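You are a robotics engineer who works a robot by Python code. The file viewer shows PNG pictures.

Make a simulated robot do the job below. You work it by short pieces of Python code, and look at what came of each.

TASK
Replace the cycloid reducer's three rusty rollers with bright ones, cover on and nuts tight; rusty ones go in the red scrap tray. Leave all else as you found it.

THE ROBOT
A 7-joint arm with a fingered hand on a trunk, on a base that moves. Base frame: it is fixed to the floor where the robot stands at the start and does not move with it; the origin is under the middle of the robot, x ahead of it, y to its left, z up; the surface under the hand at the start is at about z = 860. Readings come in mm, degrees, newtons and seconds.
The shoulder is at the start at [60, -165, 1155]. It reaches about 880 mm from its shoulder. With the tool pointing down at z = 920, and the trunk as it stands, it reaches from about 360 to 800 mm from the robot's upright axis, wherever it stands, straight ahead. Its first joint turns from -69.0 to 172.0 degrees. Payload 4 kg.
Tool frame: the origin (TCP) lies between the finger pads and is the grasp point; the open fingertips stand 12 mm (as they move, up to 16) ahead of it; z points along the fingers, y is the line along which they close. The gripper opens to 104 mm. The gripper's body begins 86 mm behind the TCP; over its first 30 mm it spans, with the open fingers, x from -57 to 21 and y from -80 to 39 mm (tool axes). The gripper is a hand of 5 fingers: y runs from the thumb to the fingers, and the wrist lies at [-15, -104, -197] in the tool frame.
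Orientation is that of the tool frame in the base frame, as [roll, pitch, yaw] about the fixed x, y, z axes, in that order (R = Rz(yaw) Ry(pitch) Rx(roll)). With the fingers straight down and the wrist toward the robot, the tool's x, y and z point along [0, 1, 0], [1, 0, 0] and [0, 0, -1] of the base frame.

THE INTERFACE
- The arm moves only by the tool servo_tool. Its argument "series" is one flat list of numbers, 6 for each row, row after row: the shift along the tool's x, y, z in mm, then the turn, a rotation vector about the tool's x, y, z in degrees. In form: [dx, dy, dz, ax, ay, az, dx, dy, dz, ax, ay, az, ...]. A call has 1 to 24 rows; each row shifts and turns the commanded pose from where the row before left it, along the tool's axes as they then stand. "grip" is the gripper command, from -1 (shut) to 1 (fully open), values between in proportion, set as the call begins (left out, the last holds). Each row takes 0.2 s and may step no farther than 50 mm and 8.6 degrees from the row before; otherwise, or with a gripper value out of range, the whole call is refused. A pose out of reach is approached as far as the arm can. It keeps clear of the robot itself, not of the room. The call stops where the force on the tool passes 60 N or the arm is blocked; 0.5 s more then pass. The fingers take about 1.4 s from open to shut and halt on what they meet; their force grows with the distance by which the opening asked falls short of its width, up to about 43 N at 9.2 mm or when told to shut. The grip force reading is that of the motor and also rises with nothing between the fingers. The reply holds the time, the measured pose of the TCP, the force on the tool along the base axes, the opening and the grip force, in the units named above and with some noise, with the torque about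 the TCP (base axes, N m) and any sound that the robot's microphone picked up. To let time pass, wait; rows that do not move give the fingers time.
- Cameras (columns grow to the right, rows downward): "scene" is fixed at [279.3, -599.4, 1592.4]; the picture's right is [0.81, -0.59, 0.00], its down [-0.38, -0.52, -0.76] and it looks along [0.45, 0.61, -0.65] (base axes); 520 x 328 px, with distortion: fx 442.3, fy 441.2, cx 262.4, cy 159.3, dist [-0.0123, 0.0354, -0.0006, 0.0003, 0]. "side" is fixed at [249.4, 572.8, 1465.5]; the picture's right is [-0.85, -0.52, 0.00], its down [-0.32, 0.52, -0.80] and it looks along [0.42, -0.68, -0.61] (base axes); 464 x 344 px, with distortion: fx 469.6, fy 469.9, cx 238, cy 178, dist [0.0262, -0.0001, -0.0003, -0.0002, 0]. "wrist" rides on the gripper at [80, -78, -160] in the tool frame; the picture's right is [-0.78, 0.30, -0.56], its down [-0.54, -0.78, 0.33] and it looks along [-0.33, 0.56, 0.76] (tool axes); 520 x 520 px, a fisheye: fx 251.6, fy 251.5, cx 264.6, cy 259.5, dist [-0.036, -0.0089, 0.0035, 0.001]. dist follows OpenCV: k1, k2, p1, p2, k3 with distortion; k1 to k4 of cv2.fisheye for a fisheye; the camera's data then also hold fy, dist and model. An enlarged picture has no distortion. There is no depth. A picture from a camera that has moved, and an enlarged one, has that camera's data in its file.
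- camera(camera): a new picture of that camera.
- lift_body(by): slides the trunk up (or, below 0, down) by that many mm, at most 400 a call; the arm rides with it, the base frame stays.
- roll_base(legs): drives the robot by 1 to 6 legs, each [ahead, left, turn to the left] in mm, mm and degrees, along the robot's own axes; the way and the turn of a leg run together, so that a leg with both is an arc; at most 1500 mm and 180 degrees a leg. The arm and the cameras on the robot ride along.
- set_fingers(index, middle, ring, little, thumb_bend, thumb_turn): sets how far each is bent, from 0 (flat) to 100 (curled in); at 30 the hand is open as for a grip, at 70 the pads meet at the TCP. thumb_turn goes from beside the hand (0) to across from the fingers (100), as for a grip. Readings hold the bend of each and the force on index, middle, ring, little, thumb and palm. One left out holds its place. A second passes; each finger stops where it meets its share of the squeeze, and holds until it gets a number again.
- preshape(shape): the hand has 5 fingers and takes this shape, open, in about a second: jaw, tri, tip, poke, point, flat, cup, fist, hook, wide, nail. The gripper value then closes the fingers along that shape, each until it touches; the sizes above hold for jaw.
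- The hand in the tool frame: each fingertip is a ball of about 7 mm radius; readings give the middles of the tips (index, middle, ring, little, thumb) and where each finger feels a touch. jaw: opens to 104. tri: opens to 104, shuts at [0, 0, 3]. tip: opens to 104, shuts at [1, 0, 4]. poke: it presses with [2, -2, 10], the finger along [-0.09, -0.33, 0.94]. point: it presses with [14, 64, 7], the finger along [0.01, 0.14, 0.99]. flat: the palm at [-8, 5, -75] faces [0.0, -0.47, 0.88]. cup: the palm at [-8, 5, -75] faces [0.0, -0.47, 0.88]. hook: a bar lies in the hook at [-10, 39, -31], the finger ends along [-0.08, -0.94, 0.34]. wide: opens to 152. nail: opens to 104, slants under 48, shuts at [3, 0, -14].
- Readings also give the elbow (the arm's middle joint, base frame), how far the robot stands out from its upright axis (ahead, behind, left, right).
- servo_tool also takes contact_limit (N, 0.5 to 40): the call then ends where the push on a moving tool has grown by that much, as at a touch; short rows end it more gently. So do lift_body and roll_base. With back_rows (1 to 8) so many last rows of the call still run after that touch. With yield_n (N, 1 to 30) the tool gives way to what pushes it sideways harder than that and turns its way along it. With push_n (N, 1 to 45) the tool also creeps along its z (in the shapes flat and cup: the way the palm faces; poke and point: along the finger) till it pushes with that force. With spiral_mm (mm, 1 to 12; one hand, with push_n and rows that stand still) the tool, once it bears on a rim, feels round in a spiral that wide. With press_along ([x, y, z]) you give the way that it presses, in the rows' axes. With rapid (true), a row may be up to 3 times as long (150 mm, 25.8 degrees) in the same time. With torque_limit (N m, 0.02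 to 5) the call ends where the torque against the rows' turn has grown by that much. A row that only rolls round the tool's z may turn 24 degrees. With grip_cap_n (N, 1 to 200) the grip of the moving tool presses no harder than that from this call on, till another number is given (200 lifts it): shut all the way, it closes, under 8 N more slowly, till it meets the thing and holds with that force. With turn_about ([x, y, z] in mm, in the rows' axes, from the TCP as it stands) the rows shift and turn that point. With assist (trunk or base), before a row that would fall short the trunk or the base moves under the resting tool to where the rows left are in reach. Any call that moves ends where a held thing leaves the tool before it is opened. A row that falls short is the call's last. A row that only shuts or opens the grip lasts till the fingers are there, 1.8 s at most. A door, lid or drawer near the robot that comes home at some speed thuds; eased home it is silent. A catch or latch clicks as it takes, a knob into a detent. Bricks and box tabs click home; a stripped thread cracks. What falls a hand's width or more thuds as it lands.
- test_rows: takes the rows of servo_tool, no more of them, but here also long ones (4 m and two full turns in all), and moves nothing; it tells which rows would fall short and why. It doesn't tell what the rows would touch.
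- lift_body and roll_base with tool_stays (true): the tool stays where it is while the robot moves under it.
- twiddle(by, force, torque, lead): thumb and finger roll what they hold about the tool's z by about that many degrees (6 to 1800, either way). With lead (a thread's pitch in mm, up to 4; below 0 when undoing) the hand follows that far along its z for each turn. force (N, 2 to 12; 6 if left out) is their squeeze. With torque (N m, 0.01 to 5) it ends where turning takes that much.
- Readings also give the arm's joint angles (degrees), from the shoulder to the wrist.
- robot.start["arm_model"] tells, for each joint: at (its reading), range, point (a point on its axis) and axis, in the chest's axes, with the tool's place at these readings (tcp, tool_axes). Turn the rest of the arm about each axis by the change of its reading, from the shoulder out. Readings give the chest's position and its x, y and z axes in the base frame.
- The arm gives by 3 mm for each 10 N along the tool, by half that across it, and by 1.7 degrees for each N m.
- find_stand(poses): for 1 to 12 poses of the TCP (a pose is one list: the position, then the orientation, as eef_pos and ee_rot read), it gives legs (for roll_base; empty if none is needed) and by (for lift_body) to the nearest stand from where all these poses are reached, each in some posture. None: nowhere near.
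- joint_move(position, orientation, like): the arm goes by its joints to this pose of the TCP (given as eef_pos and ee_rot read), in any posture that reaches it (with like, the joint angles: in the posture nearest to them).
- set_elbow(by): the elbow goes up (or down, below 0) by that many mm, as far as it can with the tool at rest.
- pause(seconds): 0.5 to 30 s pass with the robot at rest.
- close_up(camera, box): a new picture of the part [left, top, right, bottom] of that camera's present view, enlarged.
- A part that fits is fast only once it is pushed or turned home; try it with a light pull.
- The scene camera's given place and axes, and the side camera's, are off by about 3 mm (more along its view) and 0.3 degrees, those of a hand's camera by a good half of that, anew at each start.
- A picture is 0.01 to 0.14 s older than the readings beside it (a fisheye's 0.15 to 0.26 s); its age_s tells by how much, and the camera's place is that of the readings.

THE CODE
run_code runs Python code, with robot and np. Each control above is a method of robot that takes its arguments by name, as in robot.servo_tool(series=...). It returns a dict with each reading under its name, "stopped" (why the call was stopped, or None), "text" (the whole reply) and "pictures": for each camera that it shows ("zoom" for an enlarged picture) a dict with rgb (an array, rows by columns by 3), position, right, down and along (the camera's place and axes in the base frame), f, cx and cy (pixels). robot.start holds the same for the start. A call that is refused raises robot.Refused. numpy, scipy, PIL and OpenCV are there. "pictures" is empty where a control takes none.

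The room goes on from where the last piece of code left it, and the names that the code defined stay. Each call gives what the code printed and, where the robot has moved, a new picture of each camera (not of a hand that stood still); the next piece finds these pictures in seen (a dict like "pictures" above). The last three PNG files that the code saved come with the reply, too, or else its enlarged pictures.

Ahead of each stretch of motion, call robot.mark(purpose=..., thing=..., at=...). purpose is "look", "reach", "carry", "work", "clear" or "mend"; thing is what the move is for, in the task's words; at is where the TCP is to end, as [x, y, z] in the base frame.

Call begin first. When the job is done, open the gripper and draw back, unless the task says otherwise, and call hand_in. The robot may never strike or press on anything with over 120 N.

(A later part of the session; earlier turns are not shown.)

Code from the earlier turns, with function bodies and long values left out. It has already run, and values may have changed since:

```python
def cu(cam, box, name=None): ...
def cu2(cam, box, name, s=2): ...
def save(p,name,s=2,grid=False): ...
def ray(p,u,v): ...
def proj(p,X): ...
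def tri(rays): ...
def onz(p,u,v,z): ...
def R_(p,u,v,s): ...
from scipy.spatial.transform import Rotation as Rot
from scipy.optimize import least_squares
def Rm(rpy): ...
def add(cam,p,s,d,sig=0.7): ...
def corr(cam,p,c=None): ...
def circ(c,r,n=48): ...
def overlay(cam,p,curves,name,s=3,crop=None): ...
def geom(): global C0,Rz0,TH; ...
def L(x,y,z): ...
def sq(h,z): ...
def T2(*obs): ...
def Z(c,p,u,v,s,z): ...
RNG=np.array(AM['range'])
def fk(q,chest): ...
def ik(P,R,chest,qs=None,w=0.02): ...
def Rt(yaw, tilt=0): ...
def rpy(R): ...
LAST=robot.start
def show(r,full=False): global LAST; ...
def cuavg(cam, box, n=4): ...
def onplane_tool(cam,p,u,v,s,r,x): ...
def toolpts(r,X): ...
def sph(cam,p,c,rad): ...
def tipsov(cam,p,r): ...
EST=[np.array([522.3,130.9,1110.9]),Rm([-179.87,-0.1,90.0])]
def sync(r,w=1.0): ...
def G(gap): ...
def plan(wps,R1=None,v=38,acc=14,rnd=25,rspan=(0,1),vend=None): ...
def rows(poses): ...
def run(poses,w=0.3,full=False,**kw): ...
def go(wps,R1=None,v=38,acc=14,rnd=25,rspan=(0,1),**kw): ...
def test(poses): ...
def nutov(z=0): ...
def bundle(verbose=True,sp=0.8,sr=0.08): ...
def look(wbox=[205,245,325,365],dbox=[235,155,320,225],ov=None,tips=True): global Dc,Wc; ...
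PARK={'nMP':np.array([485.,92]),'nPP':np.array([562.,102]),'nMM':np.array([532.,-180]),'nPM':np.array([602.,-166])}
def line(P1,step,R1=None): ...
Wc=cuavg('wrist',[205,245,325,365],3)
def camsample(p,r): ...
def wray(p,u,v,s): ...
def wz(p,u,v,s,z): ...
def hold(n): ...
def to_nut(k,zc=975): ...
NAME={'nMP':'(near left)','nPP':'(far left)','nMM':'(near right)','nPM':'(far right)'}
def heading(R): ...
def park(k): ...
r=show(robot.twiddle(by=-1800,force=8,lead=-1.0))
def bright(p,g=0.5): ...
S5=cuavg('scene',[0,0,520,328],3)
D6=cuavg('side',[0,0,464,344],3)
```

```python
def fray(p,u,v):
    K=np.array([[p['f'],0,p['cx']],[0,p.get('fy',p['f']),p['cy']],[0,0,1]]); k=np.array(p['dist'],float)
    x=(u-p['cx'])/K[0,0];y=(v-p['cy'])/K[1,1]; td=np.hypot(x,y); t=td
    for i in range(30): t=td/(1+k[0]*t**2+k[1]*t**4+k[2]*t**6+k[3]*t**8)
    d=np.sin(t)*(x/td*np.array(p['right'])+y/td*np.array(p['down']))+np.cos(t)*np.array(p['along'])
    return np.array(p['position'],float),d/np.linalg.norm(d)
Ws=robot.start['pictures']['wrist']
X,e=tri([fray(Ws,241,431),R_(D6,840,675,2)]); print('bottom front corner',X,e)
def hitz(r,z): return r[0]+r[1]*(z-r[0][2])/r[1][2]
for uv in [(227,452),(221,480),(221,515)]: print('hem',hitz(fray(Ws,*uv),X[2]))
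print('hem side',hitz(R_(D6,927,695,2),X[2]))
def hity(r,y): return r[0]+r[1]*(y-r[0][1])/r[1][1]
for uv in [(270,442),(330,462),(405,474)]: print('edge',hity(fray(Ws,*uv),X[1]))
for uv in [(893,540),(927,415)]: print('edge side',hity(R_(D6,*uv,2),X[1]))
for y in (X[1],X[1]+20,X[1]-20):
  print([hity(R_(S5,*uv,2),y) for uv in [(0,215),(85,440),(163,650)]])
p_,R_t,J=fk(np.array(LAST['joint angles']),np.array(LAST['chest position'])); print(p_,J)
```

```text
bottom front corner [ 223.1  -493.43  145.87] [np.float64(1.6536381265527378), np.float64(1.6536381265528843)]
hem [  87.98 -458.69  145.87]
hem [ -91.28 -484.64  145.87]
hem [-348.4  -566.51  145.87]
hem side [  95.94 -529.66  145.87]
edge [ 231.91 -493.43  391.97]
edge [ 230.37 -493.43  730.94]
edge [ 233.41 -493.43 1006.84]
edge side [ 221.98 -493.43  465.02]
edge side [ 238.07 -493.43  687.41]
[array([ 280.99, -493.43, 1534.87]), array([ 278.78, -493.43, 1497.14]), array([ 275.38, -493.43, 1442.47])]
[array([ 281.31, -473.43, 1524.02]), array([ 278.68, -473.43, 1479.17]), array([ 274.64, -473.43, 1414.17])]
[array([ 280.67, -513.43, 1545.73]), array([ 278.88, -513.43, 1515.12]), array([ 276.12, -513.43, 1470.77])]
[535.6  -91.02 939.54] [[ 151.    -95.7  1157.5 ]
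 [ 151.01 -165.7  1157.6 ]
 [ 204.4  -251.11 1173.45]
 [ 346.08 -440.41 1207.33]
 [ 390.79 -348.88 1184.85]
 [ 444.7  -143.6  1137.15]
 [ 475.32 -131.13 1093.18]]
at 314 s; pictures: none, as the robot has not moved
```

```python
def ik2(P,R,chest,ez=1195,qs=None):
    qs=np.array(LAST['joint angles']) if qs is None else qs
    def f(q):
        p,Rr,J=fk(q,chest); return np.r_[p-P,Rot.from_matrix(Rr@R.T).as_rotvec()*300,(J[3][2]-ez)*0.05,(q-qs)*0.002]
    s=least_squares(f,np.clip(qs,RNG[:,0]+.1,RNG[:,1]-.1),bounds=(RNG[:,0],RNG[:,1])); return s.x,np.linalg.norm(s.fun[:6]),fk(s.x,chest)[2]
def clear(J):
    pts=J[1]+np.linspace(0,1,20)[:,None]*(J[3]-J[1]); return np.min(np.hypot(np.maximum(pts[:,0]-280,0),np.maximum(pts[:,1]+460,0)))
for bx,by in [(93,-1),(93,80),(93,120),(110,100)]:
  print('base',bx,by); ch=np.array([bx,by,1155.])
  for n,P,R in [('nMM15',[536,-92,935],Rt(15)),('nMM23',[536,-92,935],Rt(23)),('nMM45',[536,-92,935],Rt(45)),('nMP45',[524,2,945],Rt(45)),('nPM35',[629,-79,935],Rt(35)),('rA50',[571,9,913],Rt(50)),('rC',[533,-59,913],Rt(-8)),('parkMM',[532,-180,875],Rt(15)),('parkL',[486,140,875],Rt(15)),('tray',[905,-235,895],Rt(-10,25))]:
    q,e,J=ik2(np.array(P,float),R,ch); print('  ',n,np.round(q),round(e,1),np.round(J[3]),round(clear(J)))
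```

```text
base 93 -1
   nMM15 [ 103.   56. -109.  135. -127.   65. -106.] 0.0 [ 353. -436. 1195.] 73
   nMM23 [ 104.   58. -110.  134. -124.   58. -116.] 0.0 [ 342. -443. 1195.] 61
   nMM45 [ 105.   61. -112.  128. -107.   45. -151.] 0.0 [ 325. -454. 1195.] 42
   nMP45 [ 100.   45. -104.  129. -116.   53. -131.] 0.0 [ 400. -393. 1195.] 131
   nPM35 [ 101.   50. -108.  112. -108.   46. -145.] 0.0 [ 379. -414. 1195.] 104
   rA50 [ 100.   41. -110.  117. -112.   42. -143.] 0.0 [ 416. -374. 1195.] 152
   rC [ 100.   40. -110.  133. -130.   84.  -73.] 0.0 [ 420. -368. 1195.] 158
   parkMM [ 112.   68. -133.  133. -137.   48. -111.] 0.0 [ 283. -476. 1195.] 0
   parkL [  98.    6. -112.  120. -131.   77.  -70.] 0.0 [ 488. -181. 1195.] 289
   tray [ 100.   24. -142.   60. -147.   26.  -71.] 0.0 [ 463. -294. 1195.] 223
base 93 80
   nMM15 [ 112.   71. -120.  134. -123.   56. -121.] 0.0 [ 272. -400. 1195.] 60
   nMM23 [ 114.   72. -122.  132. -117.   50. -133.] 0.0 [ 263. -403. 1195.] 57
   nMM45 [ 118.   73. -126.  126.  -94.   41. -172.] 0.3 [ 257. -404. 1199.] 56
   nMP45 [ 104.   60. -109.  131. -108.   48. -147.] 0.0 [ 330. -370. 1195.] 103
   nPM35 [ 105.   61. -113.  111.  -98.   43. -161.] 0.0 [ 328. -372. 1195.] 100
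   rA50 [ 103.   54. -114.  119. -103.   39. -159.] 0.0 [ 361. -349. 1195.] 138
   rC [ 104.   57. -115.  137. -133.   76.  -83.] 0.0 [ 348. -358. 1195.] 123
   parkMM [ 127.   82. -147.  128. -125.   41. -135.] 0.1 [ 205. -419. 1177.] 41
   parkL [  98.   20. -115.  131. -137.   76.  -72.] 0.0 [ 473. -186. 1195.] 320
   tray [ 100.   29. -147.   54. -150.   16.  -67.] 0.0 [ 451. -239. 1192.] 275
base 93 120
   nMM15 [ 123.   77. -131.  132. -119.   52. -130.] 0.0 [ 234. -372. 1195.] 88
   nMM23 [ 126.   78. -134.  130. -112.   47. -143.] 0.0 [ 228. -373. 1195.] 87
   nMM45 [ 136.   73. -147.  126.  -94.   37. -172.] 21.0 [ 239. -366. 1223.] 94
   nMP45 [ 108.   67. -114.  130. -103.   45. -157.] 0.0 [ 293. -351. 1195.] 110
   nPM35 [ 107.   65. -116.  109.  -92.   42. -170.] 0.0 [ 304. -345. 1195.] 118
   rA50 [ 105.   60. -117.  119.  -97.   38. -169.] 0.0 [ 332. -329. 1195.] 140
   rC [ 108.   65. -120.  137. -134.   71.  -90.] 0.0 [ 307. -344. 1195.] 119
   parkMM [ 131.   90. -147.  124. -117.   43. -150.] 0.2 [ 170. -384. 1151.] 76
   parkL [  99.   28. -117.  135. -140.   74.  -75.] 0.0 [ 455. -190. 1195.] 319
   tray [  98.   31. -147.   50. -150.   10.  -69.] 0.0 [ 446. -211. 1183.] 298
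base 110 100
   nMM15 [ 121.   76. -129.  137. -122.   54. -124.] 0.0 [ 257. -390. 1195.] 70
   nMM23 [ 124.   77. -132.  135. -116.   49. -136.] 0.0 [ 249. -392. 1195.] 68
   nMM45 [ 136.   74. -147.  129.  -94.   37. -172.] 7.7 [ 252. -387. 1221.] 73
   nMP45 [ 107.   66. -112.  134. -107.   47. -149.] 0.0 [ 320. -366. 1195.] 102
   nPM35 [ 107.   65. -115.  114.  -97.   43. -163.] 0.0 [ 321. -365. 1195.] 104
   rA50 [ 104.   59. -116.  123. -103.   39. -161.] 0.0 [ 355. -345. 1195.] 137
   rC [ 106.   62. -119.  140. -134.   75.  -85.] 0.0 [ 339. -356. 1195.] 120
   parkMM [ -16.   98.   -6.  129. -124.   37. -137.] 0.0 [ 199. -401. 1195.] 59
   parkL [  99.   23. -117.  136. -139.   77.  -71.] 0.0 [ 484. -182. 1195.] 332
   tray [ 101.   34. -144.   59. -155.   17.  -67.] 0.0 [ 453. -244. 1195.] 275
at 314 s; pictures: none, as the robot has not moved
```

```python
WORK=[('nMM15',[536,-92,935],Rt(15)),('nMM50',[536,-92,935],Rt(50)),('nMM70',[536,-92,935],Rt(70)),('nMM-120',[536,-92,935],Rt(-120)),('nMP60',[524,2,945],Rt(60)),('nPM50',[629,-79,935],Rt(50)),('rA50',[571,9,913],Rt(50)),('k3',[659,280,908],Rt(30)),('cover',[490,215,880],Rt(25)),('parkL',[486,91,875],Rt(15)),('tray',[905,-250,895],Rt(0,20))]
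for bx,by,ez in [(93,-1,1300),(93,-80,1195),(93,-130,1195),(120,-100,1195),(120,-100,1260),(140,-140,1195)]:
  print('base',bx,by,ez); ch=np.array([bx,by,1155.])
  for n,P,R in WORK:
    q,e,J=ik2(np.array(P,float),R,ch,ez); print('  ',n,np.round(q),round(e,1),np.round(J[3]),round(clear(J)))
```

```text
base 93 -1 1300
   nMM15 [ 128.   45. -139.  135. -128.   48.  -90.] 0.0 [ 356. -394. 1300.] 101
   nMM50 [ 132.   49. -146.  127.  -98.   22. -153.] 0.0 [ 334. -412. 1300.] 72
   nMM70 [ 131.   45. -147.  127.  -92.   17. -172.] 42.9 [ 347. -398. 1305.] 91
   nMM-120 [ 118.   15. -130.   99.  -60.   94.    5.] 0.0 [ 450. -237. 1300.] 257
   nMP60 [ 124.   37. -132.  125.  -98.   25. -150.] 0.0 [ 390. -359. 1300.] 148
   nPM50 [ 115.   46. -127.  108.  -84.   31. -172.] 2.0 [ 381. -397. 1249.] 116
   rA50 [ 121.   29. -137.  117. -113.   22. -127.] 0.0 [ 417. -320. 1300.] 190
   k3 [ 115.  -23. -137.   67.  -77.   29. -117.] 0.1 [ 435.  -20. 1273.] 295
   cover [ 118.  -13. -125.  109. -120.   50.  -64.] 0.0 [ 443.  -70. 1300.] 295
   parkL [ 117.    3. -129.  127. -131.   59.  -54.] 0.0 [ 458. -165. 1300.] 295
   tray [ 101.   25. -147.   53. -121.    8.  -98.] 0.3 [ 460. -299. 1199.] 220
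base 93 -80 1195
   nMM15 [  99.   40. -105.  131. -128.   72.  -95.] 0.0 [ 420. -447. 1195.] 95
   nMM50 [ 101.   48. -107.  126. -111.   47. -143.] 0.0 [ 390. -483. 1195.] 62
   nMM70 [ 111.   44. -120.  122.  -91.   33. -172.] 13.7 [ 392. -469. 1238.] 70
   nMM-120 [  97.   12. -103.   90.  -72.  114.   18.] 0.0 [ 484. -295. 1195.] 194
   nMP60 [  98.   32. -102.  120. -108.   48. -144.] 0.0 [ 445. -410. 1195.] 125
   nPM50 [  99.   39. -106.  106.  -99.   43. -158.] 0.0 [ 422. -445. 1195.] 97
   rA50 [  98.   28. -108.  112. -115.   46. -133.] 0.0 [ 458. -384. 1195.] 143
   k3 [  84.  -23.  -92.   49. -122.   60. -130.] 9.1 [ 454.  -93. 1124.] 216
   cover [  98.  -16. -109.   94. -123.   68.  -82.] 0.0 [ 470. -133. 1195.] 216
   parkL [  98.    1. -111.  115. -129.   77.  -70.] 0.0 [ 488. -230. 1195.] 216
   tray [ 100.   21. -139.   57. -129.   18.  -93.] 0.0 [ 470. -353. 1195.] 163
base 93 -130 1195
   nMM15 [  98.   30. -103.  127. -127.   76.  -90.] 0.0 [ 451. -448. 1195.] 89
   nMM50 [  99.   39. -105.  123. -115.   49. -135.] 0.0 [ 425. -491. 1195.] 60
   nMM70 [  99.   40. -105.  117.  -94.   42. -170.] 0.0 [ 422. -496. 1195.] 56
   nMM-120 [  97.    4. -103.   83.  -69.  113.   19.] 0.0 [ 488. -296. 1195.] 165
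   nMP60 [  98.   24. -100.  115. -110.   50. -139.] 0.0 [ 467. -412. 1195.] 110
   nPM50 [  98.   32. -105.  103. -102.   44. -152.] 0.0 [ 447. -456. 1195.] 83
   rA50 [  98.   19. -107.  107. -116.   47. -129.] 0.0 [ 475. -387. 1195.] 124
   k3 [  82.  -23.  -90.   51. -126.   57. -127.] 48.2 [ 453. -143. 1115.] 166
   cover [  95.  -23. -107.   83. -122.   69.  -87.] 0.2 [ 455. -144. 1175.] 166
   parkL [  98.   -7. -110.  107. -126.   76.  -70.] 0.0 [ 483. -232. 1195.] 166
   tray [  99.   16. -138.   57. -129.   22.  -90.] 0.0 [ 478. -375. 1195.] 130
base 120 -100 1195
   nMM15 [  99.   36. -104.  134. -129.   77.  -89.] 0.0 [ 461. -447. 1195.] 109
   nMM50 [ 100.   45. -106.  130. -116.   50. -134.] 0.0 [ 427. -492. 1195.] 76
   nMM70 [ 100.   46. -106.  124.  -95.   42. -170.] 0.0 [ 423. -496. 1195.] 72
   nMM-120 [  97.   10. -103.   93.  -69.  113.   24.] 0.0 [ 513. -302. 1195.] 183
   nMP60 [  98.   29. -101.  123. -113.   51. -136.] 0.0 [ 481. -412. 1195.] 131
   nPM50 [  99.   38. -105.  111. -104.   45. -150.] 0.0 [ 453. -459. 1195.] 101
   rA50 [  98.   25. -107.  115. -119.   49. -126.] 0.0 [ 491. -389. 1195.] 144
   k3 [  83.  -23.  -91.   54. -126.   62. -125.] 17.4 [ 480. -113. 1118.] 196
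   cover [  98.  -20. -109.   93. -122.   70.  -80.] 0.0 [ 487. -128. 1195.] 196
   parkL [  98.   -4. -110.  115. -128.   80.  -66.] 0.0 [ 512. -220. 1195.] 196
   tray [ 100.   25. -132.   67. -139.   27.  -89.] 0.0 [ 488. -396. 1195.] 140
base 120 -100 1260
   nMM15 [ 112.   32. -117.  134. -127.   67.  -81.] 0.0 [ 457. -427. 1260.] 118
   nMM50 [ 115.   40. -122.  130. -117.   38. -126.] 0.0 [ 427. -471. 1260.] 85
   nMM70 [ 115.   41. -124.  124.  -90.   29. -169.] 0.0 [ 423. -475. 1260.] 82
   nMM-120 [ 109.    5. -117.   93.  -59.  101.   18.] 0.0 [ 501. -278. 1260.] 191
   nMP60 [ 111.   26. -114.  123. -111.   39. -130.] 0.0 [ 474. -394. 1260.] 138
   nPM50 [ 113.   33. -123.  111. -100.   32. -146.] 0.0 [ 452. -436. 1260.] 111
   rA50 [ 110.   20. -120.  115. -119.   37. -116.] 0.0 [ 486. -363. 1260.] 155
   k3 [  84.  -23.  -92.   54. -125.   62. -125.] 17.4 [ 480. -113. 1121.] 196
   cover [ 106.  -23. -114.   93. -117.   63.  -75.] 0.2 [ 473. -114. 1233.] 196
   parkL [ 110.  -10. -118.  115. -122.   69.  -58.] 0.0 [ 492. -189. 1260.] 196
   tray [ 105.   19. -147.   67. -141.   21.  -72.] 0.1 [ 495. -365. 1226.] 156
base 140 -140 1195
   nMM15 [  98.   27. -102.  134. -128.   82.  -82.] 0.0 [ 507. -441. 1195.] 109
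   nMM50 [  99.   38. -104.  131. -121.   54. -124.] 0.0 [ 476. -496. 1195.] 81
   nMM70 [  99.   40. -105.  126. -103.   43. -158.] 0.0 [ 468. -506. 1195.] 75
   nMM-120 [  97.    4. -102.   91.  -66.  111.   28.] 0.0 [ 535. -306. 1195.] 156
   nMP60 [  97.   22. -100.  122. -116.   54. -129.] 0.0 [ 518. -410. 1195.] 122
   nPM50 [  98.   33. -104.  112. -110.   47. -141.] 0.0 [ 491. -472. 1195.] 94
   rA50 [  98.   18. -106.  114. -122.   52. -119.] 0.0 [ 524. -390. 1195.] 130
   k3 [  82.  -23.  -90.   58. -129.   62. -121.] 45.5 [ 499. -153. 1111.] 156
   cover [  78.  -23.  -96.   87. -138.   85.  -93.] 3.0 [ 495. -153. 1091.] 156
   parkL [  98.  -12. -109.  110. -126.   81.  -64.] 0.0 [ 523. -214. 1195.] 156
   tray [  99.   25. -128.   73. -143.   34.  -85.] 0.0 [ 510. -432. 1195.] 113
at 314 s; pictures: none, as the robot has not moved
```

```python
def rollp(h1,step=12,dz=0):
    P0,R0=EST; h0=HD[0]; n=int(np.ceil(abs(h1-h0)/step))+1
    w=np.ones(n); w[0]=w[-1]=0.5; u=np.cumsum(w)/w.sum()
    return [(P0+[0,0,dz*x],R0@Rm([0,0,-(h1-h0)*x])) for x in u]
HD=[heading(EST[1])]; print(HD)
test(rollp(-165,16))
ch=np.array([93,-1,1155.]); qs=np.array(LAST['joint angles'])
for h in (0,-30,-60,-90,-120,-140,-160):
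    q,e,J=ik2(np.array([536,-92,936.]),Rt(h),ch,1210,qs); qs=q; print(h,np.round(q),round(e,1),np.round(J[3]),np.round(J[5]),round(clear(J)))
for h in (35,50):
    q,e,J=ik2(np.array([629,-79,940.]),Rt(h),ch,1195); print('PM',h,np.round(q),round(e,1),np.round(J[3]),round(clear(J)))
```

```text
[np.float64(22.998603716749734)]
every row is in reach
fingertips at the last pose, as now bent (base frame): [[522.0, -97.0, 932.0], [538.0, -83.0, 990.0], [535.0, -66.0, 997.0], [534.0, -54.0, 1003.0], [553.0, -87.0, 932.0]]
0 [ 105.   50. -112.  135. -128.   75.  -87.] 0.0 [ 377. -413. 1210.] [ 431. -107. 1133.] 103
-30 [ 103.   39. -108.  131. -120.   96.  -57.] 0.0 [ 421. -364. 1210.] [ 438.  -53. 1133.] 161
-60 [ 101.   30. -106.  122. -106.  108.  -31.] 0.0 [ 449. -319. 1210.] [ 471.   -9. 1133.] 202
-90 [ 101.   25. -106.  110.  -89.  112.   -8.] 0.0 [ 461. -293. 1210.] [ 521.   12. 1133.] 223
-120 [ 101.   24. -108.   99.  -74.  112.   13.] 0.0 [ 464. -285. 1210.] [ 575.    6. 1133.] 229
-140 [ 101.   25. -109.   94.  -64.  109.   27.] 0.0 [ 462. -289. 1210.] [ 606.  -13. 1133.] 226
-160 [ 101.   27. -110.   90.  -56.  104.   40.] 0.0 [ 457. -302. 1210.] [ 629.  -42. 1133.] 217
PM 35 [ 101.   50. -107.  112. -107.   47. -145.] 0.0 [ 378. -415. 1195.] 103
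PM 50 [ 102.   51. -108.  107.  -90.   42. -172.] 0.9 [ 377. -415. 1197.] 102
at 314 s; pictures: scene, wrist, side
```

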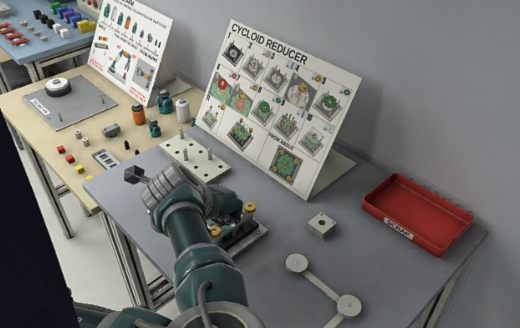

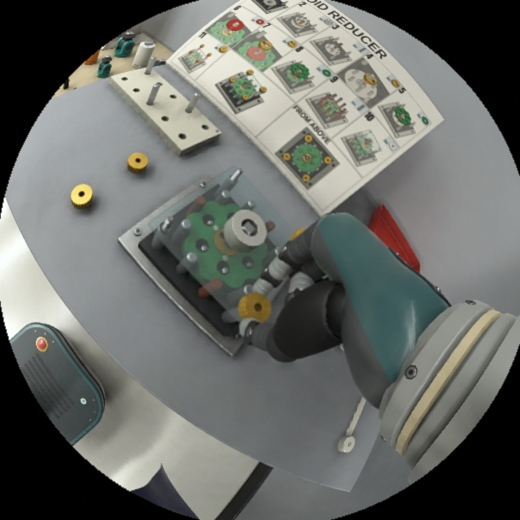

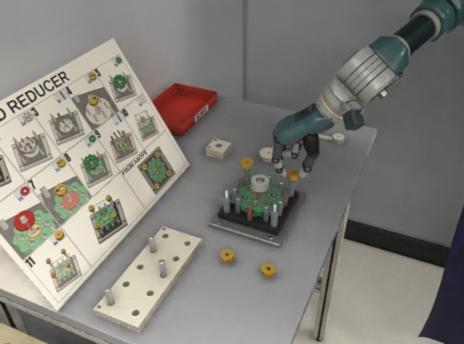

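```python
robot.mark(purpose='work',thing='nut (near right): unscrew by wrist strokes',at=[536.6,-91.9,945])
def roll(h1,step=12,dz=0,pre=0,P1=None,**kw):
    ps=rollp(h1,step,dz)
    if P1 is not None:
        d=np.array(P1)-ps[-1][0]; dR=Rot.from_matrix(Rt(h1)@ps[-1][1].T).as_rotvec(); n=len(ps)
        ps=[(P+d*(i+1)/n,Rot.from_rotvec(dR*(i+1)/n).as_matrix()@R) for i,(P,R) in enumerate(ps)]
    r=run(hold(pre)+ps,**kw); HD[0]=HD[0]+0 if False else h1
    if r['stopped']: HD[0]=h1+((heading(EST[1])-h1+180)%360-180)
    print('    elbow',r['elbow'],r['joint angles'])
    return r
r=roll(-160,16,pre=2,grip=G(36),w=0.2)
look(dbox=[250,145,335,215],ov=nutov()); camsample(Wc,LAST)
```

```text
t 318.0 pos [535.9, -92.0, 935.7] rot [179.5, -0.2, -70.7] F [-0.1, 0.4, 0.4] T [0.04, 0.0, 0.0] gap 36.1 gf 0.1 ff [0.1, 0.0, 0.0, 0.0, 0.1, 0.1] stop None
    stops so far: 1
    err [-0.9  0.   0. ] [-0.02  0.11 -0.7 ]
    elbow [456.9, -290.7, 1237.9] [106.7, 24.4, -117.7, 90.0, -51.0, 99.9, 37.7]
at 318 s; pictures: scene, wrist, side, a.png, b.png
```

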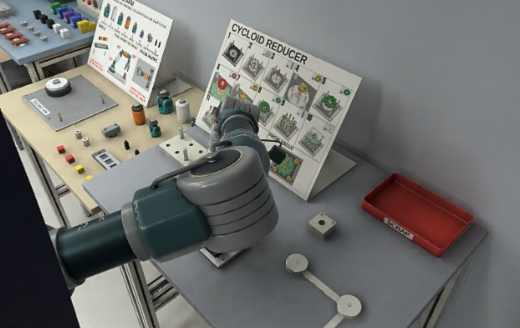

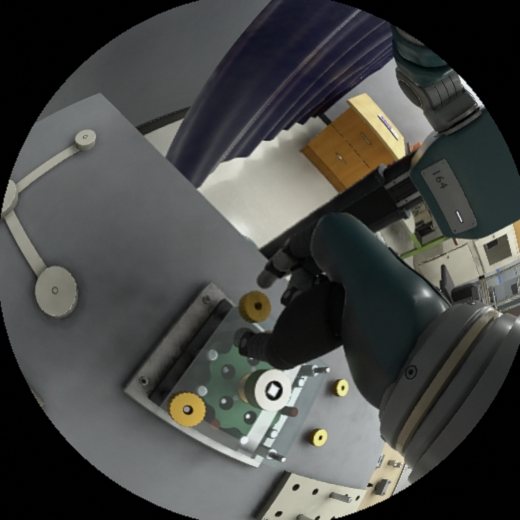

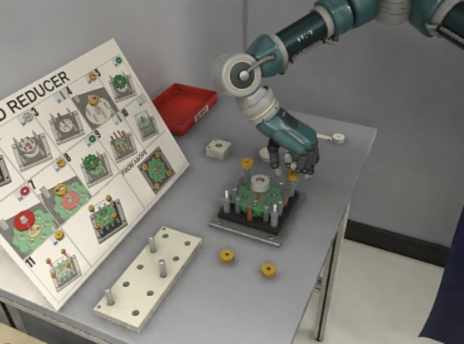

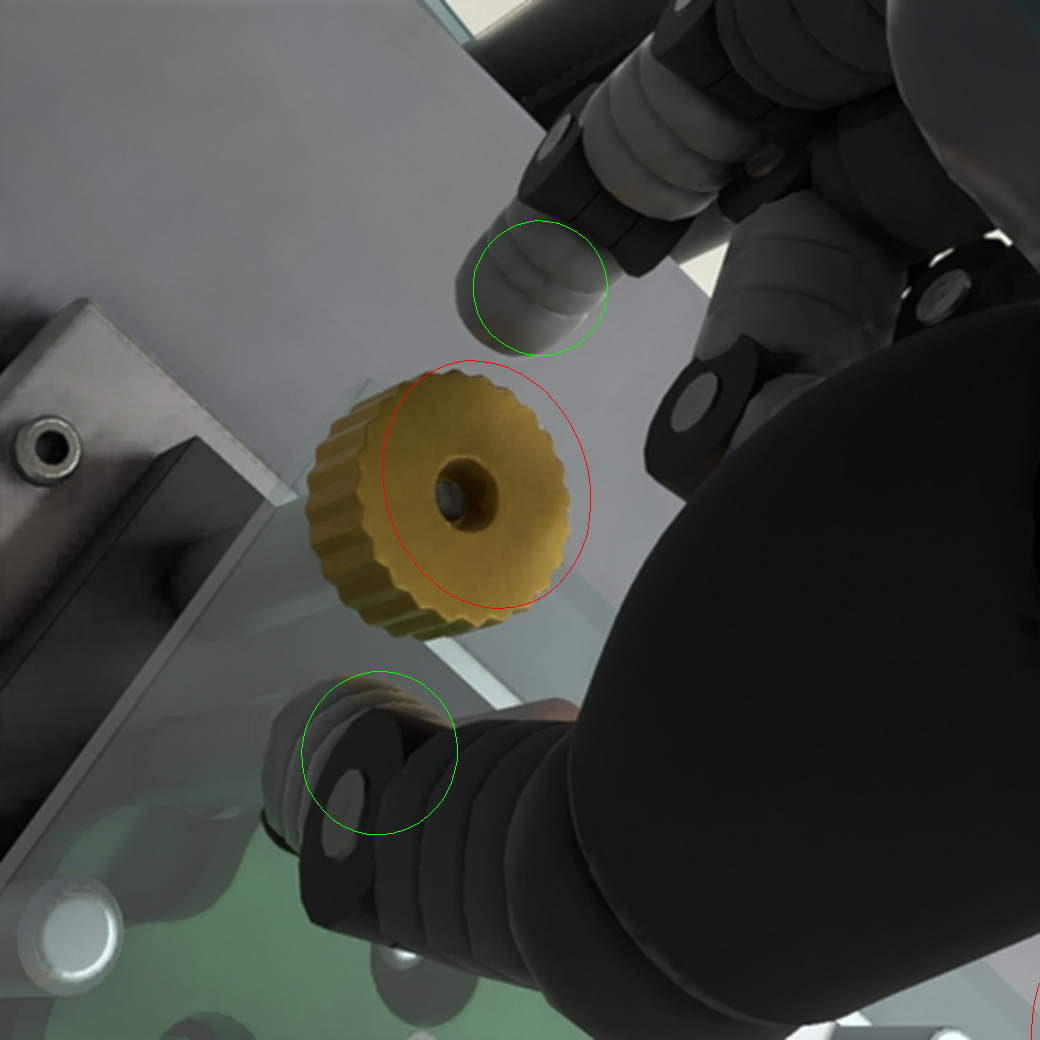

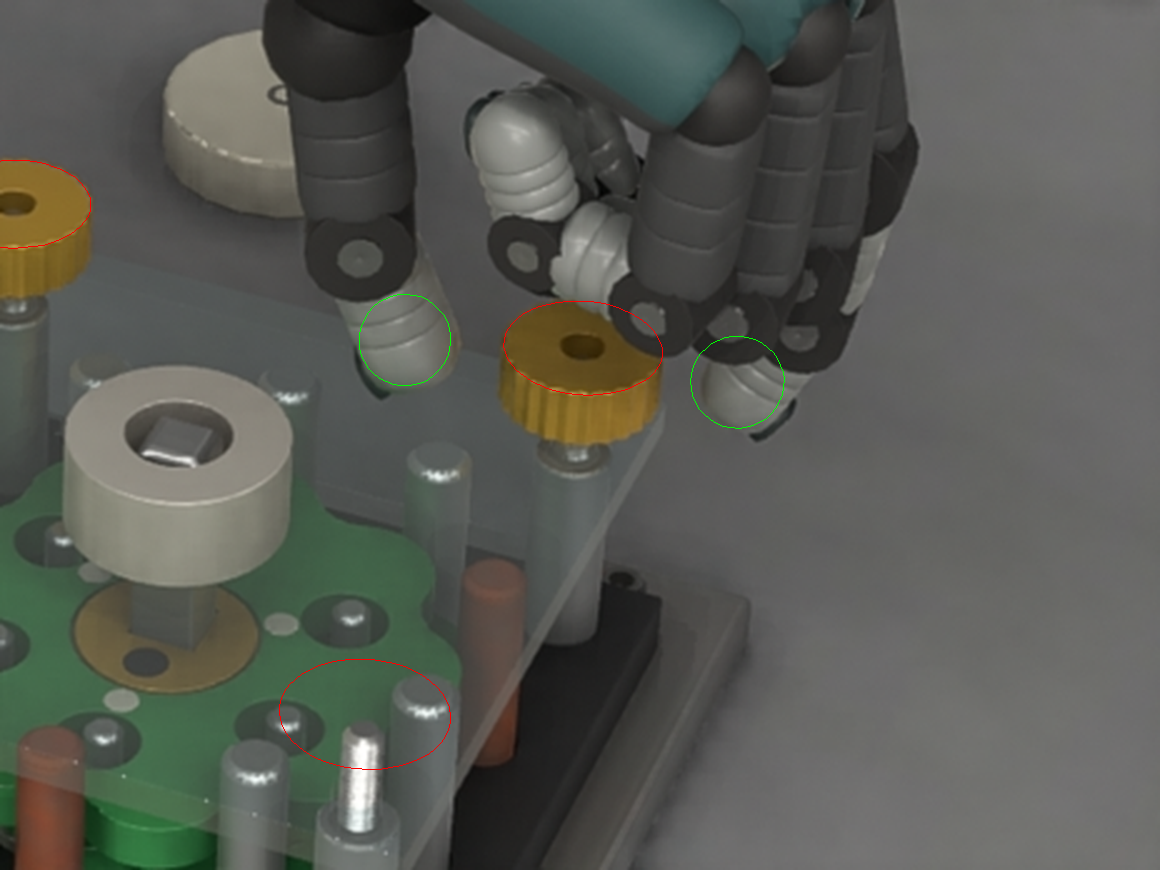

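```python
print(wz(Wc,467,501,2,0.3))
W7=cuavg('wrist',[120,270,350,480]); W7r=LAST; save(W7,'c.png',2.5)
def stroke(h1=0):
    r=run(hold(1),grip=-1,grip_cap_n=8,w=0.1)
    if r['stopped']: return r
    return roll(h1,12,dz=abs(h1-HD[0])/360,w=0.1)
r=stroke()
look(dbox=[250,145,335,215],ov=nutov()); camsample(Wc,LAST)
```

```text
[-0.08 -1.28  0.3 ]
t 319.7 pos [536.2, -92.0, 935.3] rot [179.5, -0.2, -70.4] F [1.6, 0.8, -0.1] T [0.03, 0.02, -0.01] gap 17.1 gf 7.8 ff [7.1, 0.0, 0.0, 0.0, 7.7, 0.1] stop None
    stops so far: 1
    err [-0.42  0.   -0.4 ] [-0.01  0.09 -0.26]
t 323.1 pos [536.0, -92.4, 936.1] rot [-179.8, 0.4, 89.7] F [-1.1, -1.9, 1.0] T [-0.03, -0.05, -0.04] gap 14.5 gf 8.2 ff [7.6, 0.1, 0.1, 0.0, 8.0, 0.0] stop None
    stops so far: 1
    err [-0.58 -0.4  -0.  ] [-0.06 -0.12 -0.13]
    elbow [381.2, -392.2, 1266.3] [117.4, 44.4, -124.9, 135.2, -126.4, 68.2, -79.7]
at 323 s; pictures: scene, wrist, side, c.png, a.png, b.png
```

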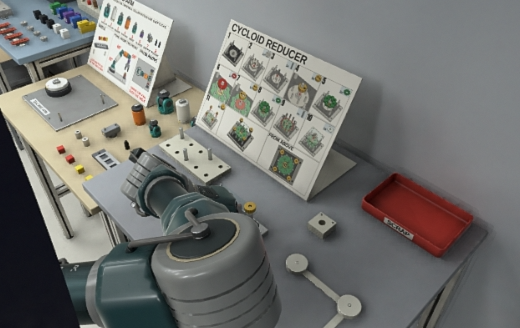

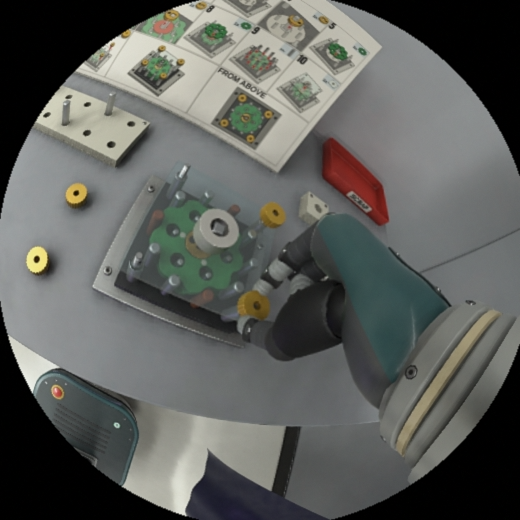

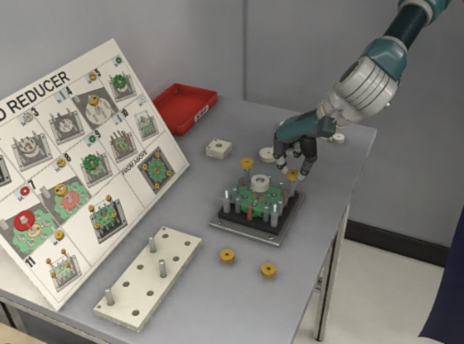

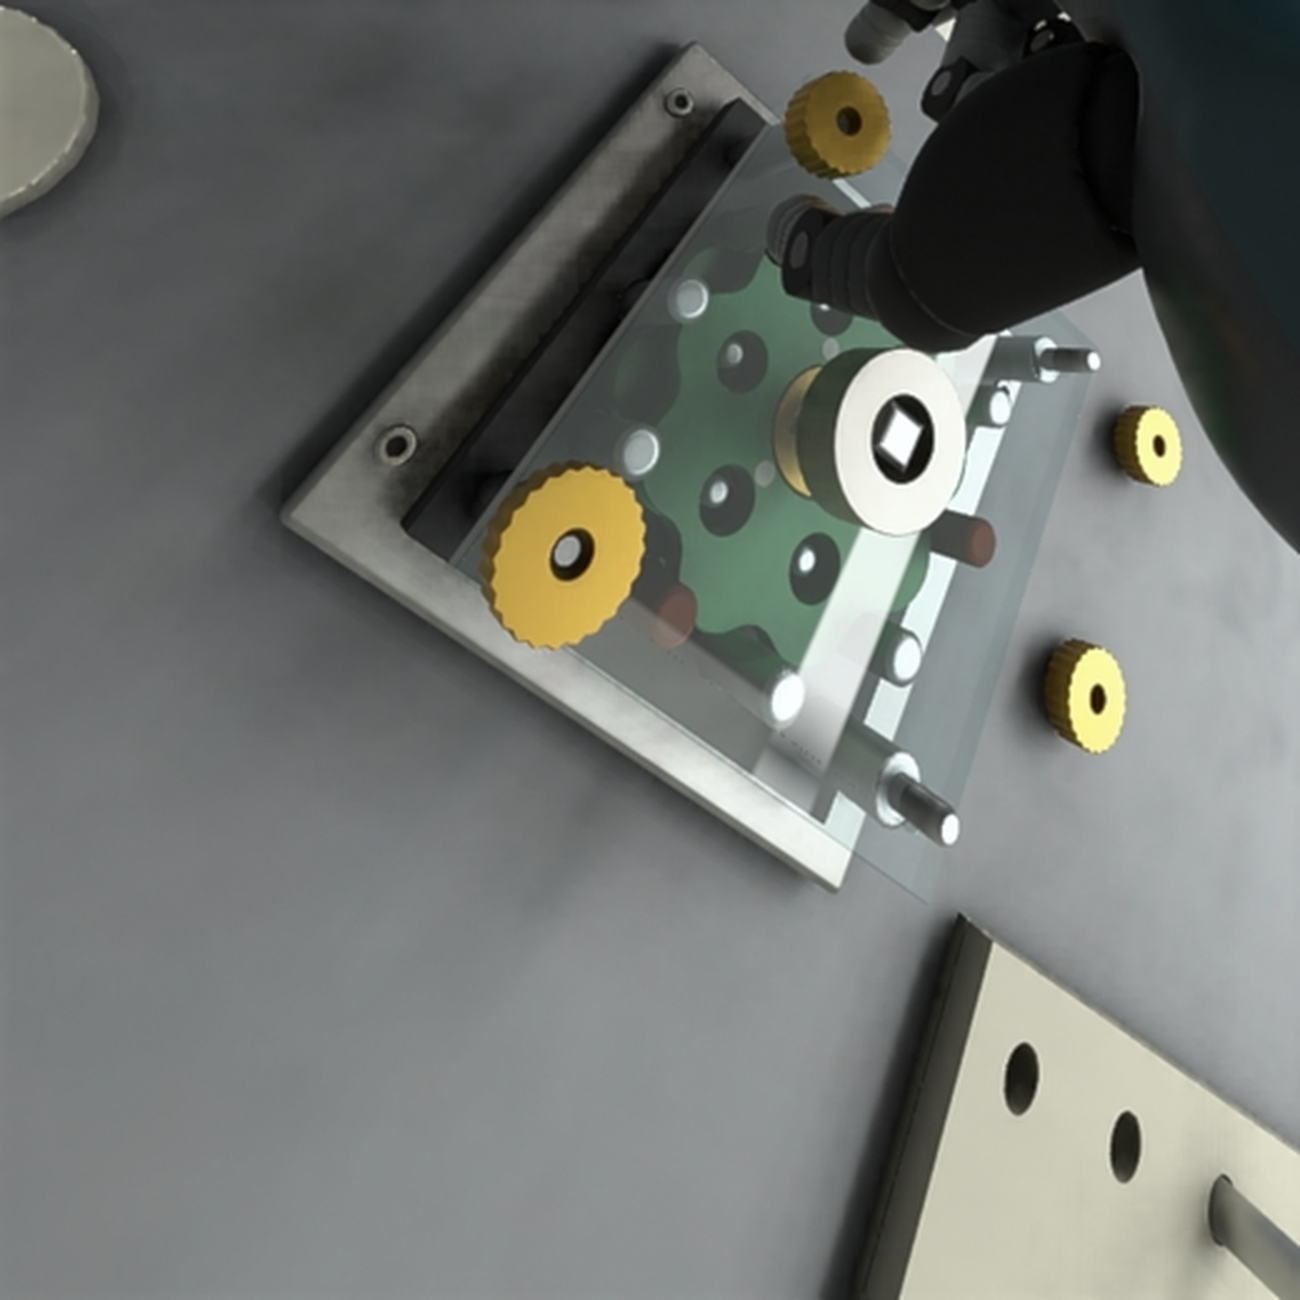

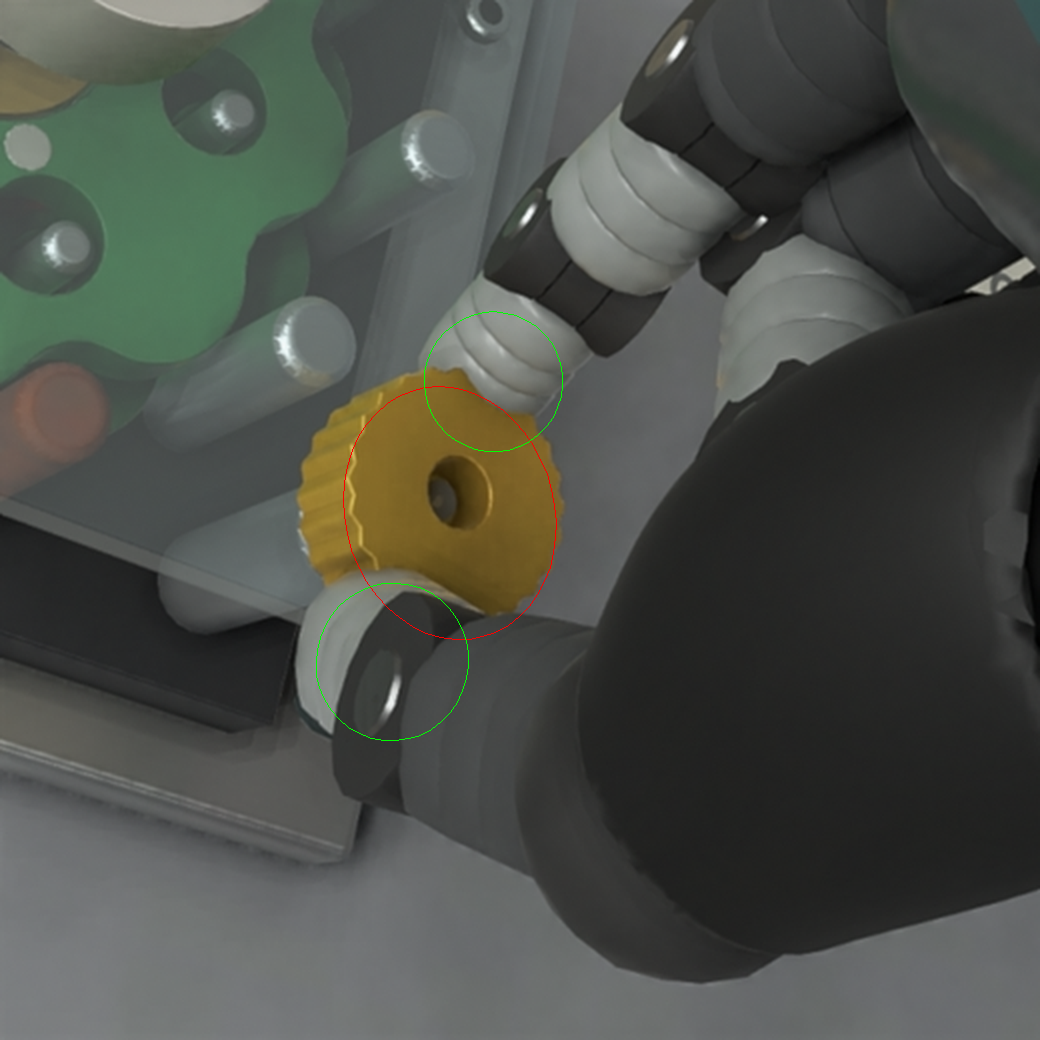

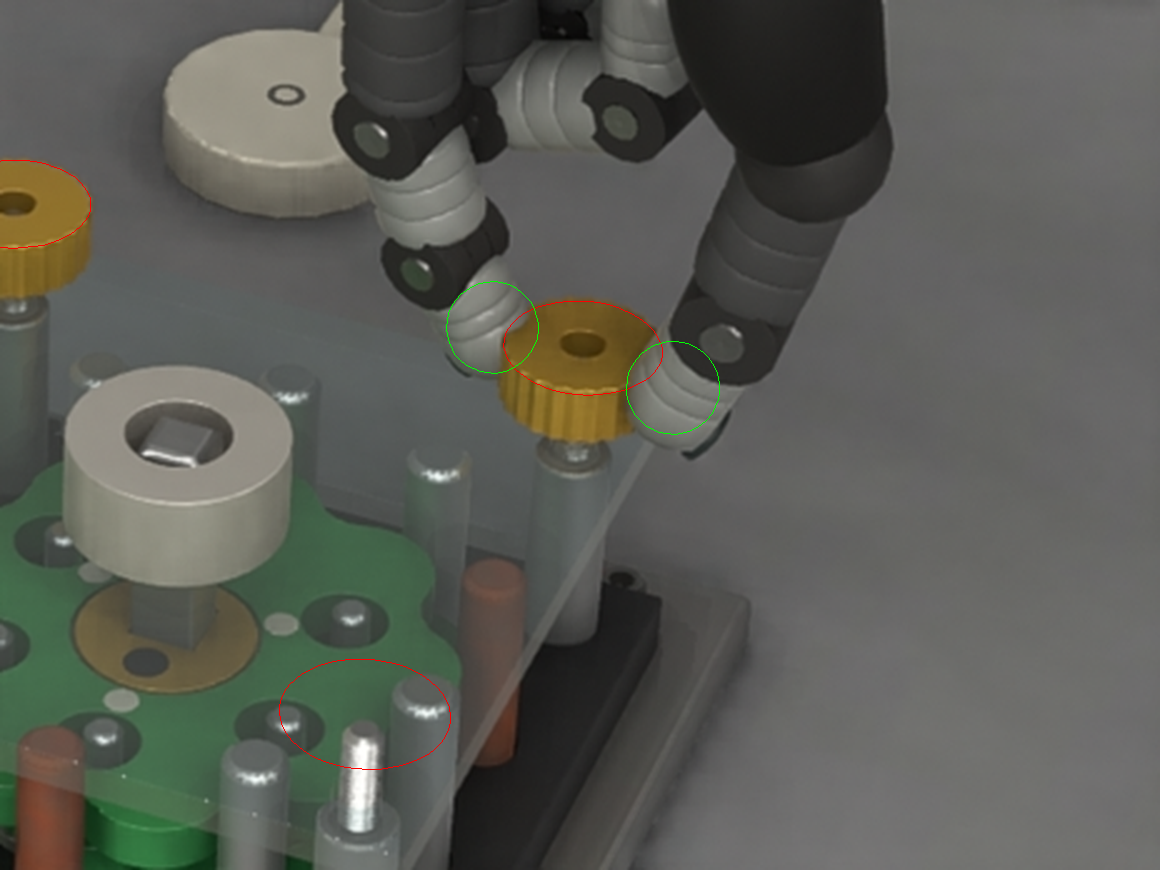

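```python
def eclear(r):
    J=fk(np.array(r['joint angles']),np.array(r['chest position']))[2]; return clear(J)
_show=show
def show(r,full=False):
    global LAST
    LAST=r
    if full: print(r['text']); return r
    extra=[l for l in r['text'].split('\n') if any(w in l for w in ('leant','sound','heard','rolled','strokes:','slid','left the'))]
    print('t',r['time'],'pos',r['eef_pos'],'rot',r['ee_rot'],'F',r['contact_force'],'T',r['ft_torque'],'gap',r['finger_gap'],'ff',r['finger forces'][0],r['finger forces'][4],'clr',round(eclear(r)),'stop',r['stopped'],extra)
    return r
tot=318
for i in range(7):
    r=roll(-165,16,pre=2,grip=G(35),w=0.1)
    if r['stopped']: break
    r=stroke(5); tot+=170
    if r['stopped'] or eclear(r)<85: break
print(tot)
look(dbox=[250,145,335,215],ov=nutov()); camsample(Wc,LAST)
```

```text
t 327.6 pos [535.8, -92.4, 936.0] rot [179.5, -0.4, -75.6] F [0.3, 0.7, 0.3] T [0.03, 0.02, 0.01] gap 32.0 ff 0.1 0.0 clr 221 stop None []
    err [-0.72 -0.36 -0.1 ] [-0.16  0.07 -0.42]
    elbow [453.5, -292.9, 1239.6] [107.2, 24.9, -119.2, 89.6, -48.7, 97.8, 40.3]
t 328.9 pos [535.4, -92.7, 935.2] rot [179.5, -0.3, -75.6] F [-0.8, 0.6, -0.4] T [-0.01, 0.02, -0.01] gap 18.5 ff 7.8 6.4 clr 221 stop None []
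    err [-1.05 -0.62 -0.89] [-0.05  0.09 -0.38]
t 332.6 pos [537.3, -91.9, 936.5] rot [-179.8, 0.5, 95.0] F [1.9, -1.0, -0.4] T [0.0, -0.02, -0.03] gap 18.1 ff 8.9 6.4 clr 108 stop None []
    err [0.96 0.24 0.02] [-0.14 -0.17  0.26]
    elbow [373.7, -397.4, 1264.7] [118.2, 46.2, -126.3, 135.4, -127.4, 64.0, -85.1]
t 336.6 pos [536.0, -93.7, 935.0] rot [179.7, -0.2, -75.7] F [-0.2, 0.3, 0.1] T [0.0, -0.04, 0.01] gap 37.8 ff 0.0 0.0 clr 219 stop None []
    err [-0.44 -1.59 -1.48] [ 0.12 -0.07 -0.47]
    elbow [453.4, -293.7, 1236.5] [106.7, 25.4, -117.9, 89.8, -49.3, 98.3, 41.1]
t 338.3 pos [535.8, -93.8, 934.7] rot [179.6, -0.2, -75.5] F [-1.4, 0.0, -0.9] T [-0.01, 0.02, -0.05] gap 21.4 ff 7.1 5.9 clr 220 stop None []
    err [-0.6  -1.53 -1.63] [ 0.08  0.03 -0.22]
t 342.0 pos [537.2, -91.4, 935.3] rot [179.8, 0.3, 94.8] F [1.4, -1.3, 0.4] T [0.03, -0.06, 0.0] gap 18.1 ff 7.8 6.2 clr 105 stop None []
    err [ 0.86  1.03 -1.34] [ 0.08 -0.53  0.1 ]
    elbow [374.6, -398.8, 1258.8] [117.8, 46.5, -125.5, 135.6, -127.6, 64.7, -84.9]
t 346.0 pos [536.8, -91.8, 935.0] rot [179.5, -0.3, -75.7] F [0.4, -0.2, 0.9] T [0.0, -0.02, -0.04] gap 35.3 ff 0.1 0.0 clr 223 stop None []
    err [ 0.38  0.52 -1.51] [-0.06  0.15 -0.41]
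    elbow [453.1, -288.6, 1246.9] [108.2, 24.4, -120.5, 89.5, -47.7, 97.1, 39.8]
t 347.3 pos [536.6, -93.1, 936.0] rot [179.5, -0.3, -75.4] F [-2.6, -0.7, 0.1] T [0.0, 0.01, 0.02] gap 16.4 ff 7.0 5.1 clr 223 stop None []
    err [ 0.14 -0.83 -0.36] [-0.05  0.14 -0.07]
t 351.0 pos [538.4, -91.5, 936.8] rot [-179.9, 0.6, 94.7] F [1.9, -1.0, -0.2] T [0.02, -0.04, -0.03] gap 17.4 ff 8.8 6.2 clr 108 stop None []
    err [1.93 0.85 0.01] [-0.24 -0.23  0.04]
    elbow [370.7, -395.7, 1264.8] [118.6, 46.0, -126.3, 135.4, -127.1, 64.3, -84.8]
t 355.1 pos [536.7, -91.5, 934.6] rot [179.9, -0.3, -75.7] F [1.3, -0.2, 0.1] T [0.01, -0.01, -0.02] gap 36.5 ff 0.1 0.1 clr 220 stop None []
    err [ 0.03  0.77 -2.19] [ 0.08 -0.24 -0.36]
    elbow [452.6, -293.9, 1236.0] [107.2, 25.2, -118.6, 89.8, -48.9, 98.1, 40.8]
t 356.6 pos [536.2, -91.7, 934.8] rot [179.6, -0.3, -75.8] F [-1.0, -0.7, -0.2] T [0.02, 0.04, -0.02] gap 16.2 ff 8.4 6.6 clr 219 stop None []
    err [-0.47  0.49 -1.77] [-0.01  0.08 -0.43]
t 360.2 pos [537.2, -91.7, 935.0] rot [-180.0, 0.7, 94.5] F [1.7, 0.0, -0.2] T [-0.02, -0.04, -0.03] gap 16.3 ff 8.5 7.0 clr 108 stop None []
    err [ 0.58  0.44 -1.87] [-0.31 -0.3  -0.08]
    elbow [373.0, -398.8, 1261.2] [118.0, 46.1, -125.8, 135.4, -127.3, 64.7, -85.0]
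t 364.5 pos [536.7, -91.4, 934.8] rot [179.4, -0.4, -75.9] F [-0.4, -0.6, 0.1] T [0.01, 0.04, 0.01] gap 33.7 ff 0.0 0.0 clr 222 stop None []
    err [ 0.02  0.7  -1.88] [-0.12  0.27 -0.48]
    elbow [457.4, -291.4, 1241.5] [107.9, 24.5, -120.0, 89.4, -47.8, 97.6, 40.3]
t 366.0 pos [536.6, -91.1, 935.0] rot [179.4, -0.4, -75.8] F [-1.8, 1.0, 0.4] T [0.01, 0.02, -0.01] gap 18.7 ff 7.4 6.4 clr 222 stop None []
    err [-0.08  0.93 -1.49] [-0.11  0.24 -0.33]
t 369.7 pos [536.8, -91.8, 934.9] rot [-179.9, 0.6, 94.4] F [1.9, -0.2, 0.3] T [0.02, -0.02, -0.04] gap 19.2 ff 8.1 6.5 clr 109 stop None []
    err [ 0.13  0.14 -1.92] [-0.17 -0.21 -0.09]
    elbow [373.6, -398.1, 1264.7] [118.6, 45.9, -126.5, 135.5, -127.4, 64.4, -84.2]
t 373.9 pos [536.0, -92.4, 936.0] rot [179.5, -0.5, -75.9] F [0.5, -0.7, 0.1] T [0.0, -0.02, -0.03] gap 35.4 ff 0.1 0.1 clr 219 stop None []
    err [-0.69 -0.48 -0.62] [-0.15  0.12 -0.39]
    elbow [453.6, -291.5, 1238.0] [106.5, 25.2, -118.0, 89.5, -49.3, 98.5, 41.3]
t 375.2 pos [536.3, -92.5, 935.5] rot [179.5, -0.5, -75.7] F [-2.6, -0.7, -0.1] T [0.03, 0.02, -0.01] gap 19.0 ff 6.4 4.6 clr 219 stop None []
    err [-0.32 -0.53 -1.06] [-0.14  0.1  -0.15]
t 378.8 pos [535.5, -91.4, 935.9] rot [180.0, 0.6, 94.4] F [2.5, 0.4, 0.1] T [0.01, -0.04, 0.01] gap 18.5 ff 8.1 6.0 clr 109 stop None []
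    err [-1.09  0.62 -1.03] [-0.11 -0.31 -0.03]
    elbow [374.8, -399.0, 1261.6] [117.9, 46.0, -125.8, 135.6, -127.7, 65.0, -84.3]
t 382.8 pos [536.2, -93.0, 934.9] rot [179.4, -0.3, -76.1] F [-0.2, 0.5, -0.1] T [0.06, -0.02, -0.01] gap 36.0 ff 0.0 0.0 clr 221 stop None []
    err [-0.28 -1.04 -1.93] [ 0.06  0.27 -0.53]
    elbow [453.4, -292.5, 1242.0] [107.8, 24.7, -120.1, 89.5, -47.8, 97.3, 40.3]
t 384.5 pos [535.9, -93.0, 935.1] rot [179.4, -0.2, -75.8] F [-2.7, -0.8, 0.4] T [0.01, 0.01, -0.05] gap 18.2 ff 8.8 6.3 clr 222 stop None []
    err [-0.55 -0.94 -1.53] [ 0.15  0.27 -0.18]
t 388.2 pos [537.4, -92.1, 937.0] rot [-179.9, 0.7, 94.3] F [1.0, 0.1, 0.3] T [-0.01, -0.06, 0.03] gap 15.6 ff 8.0 6.8 clr 110 stop None []
    err [1.01 0.06 0.05] [-0.23 -0.24 -0.06]
    elbow [373.4, -395.2, 1267.9] [119.3, 45.5, -126.6, 135.5, -126.6, 64.5, -84.1]
1508
at 388 s; pictures: scene, wrist, side, a.png, b.png
```

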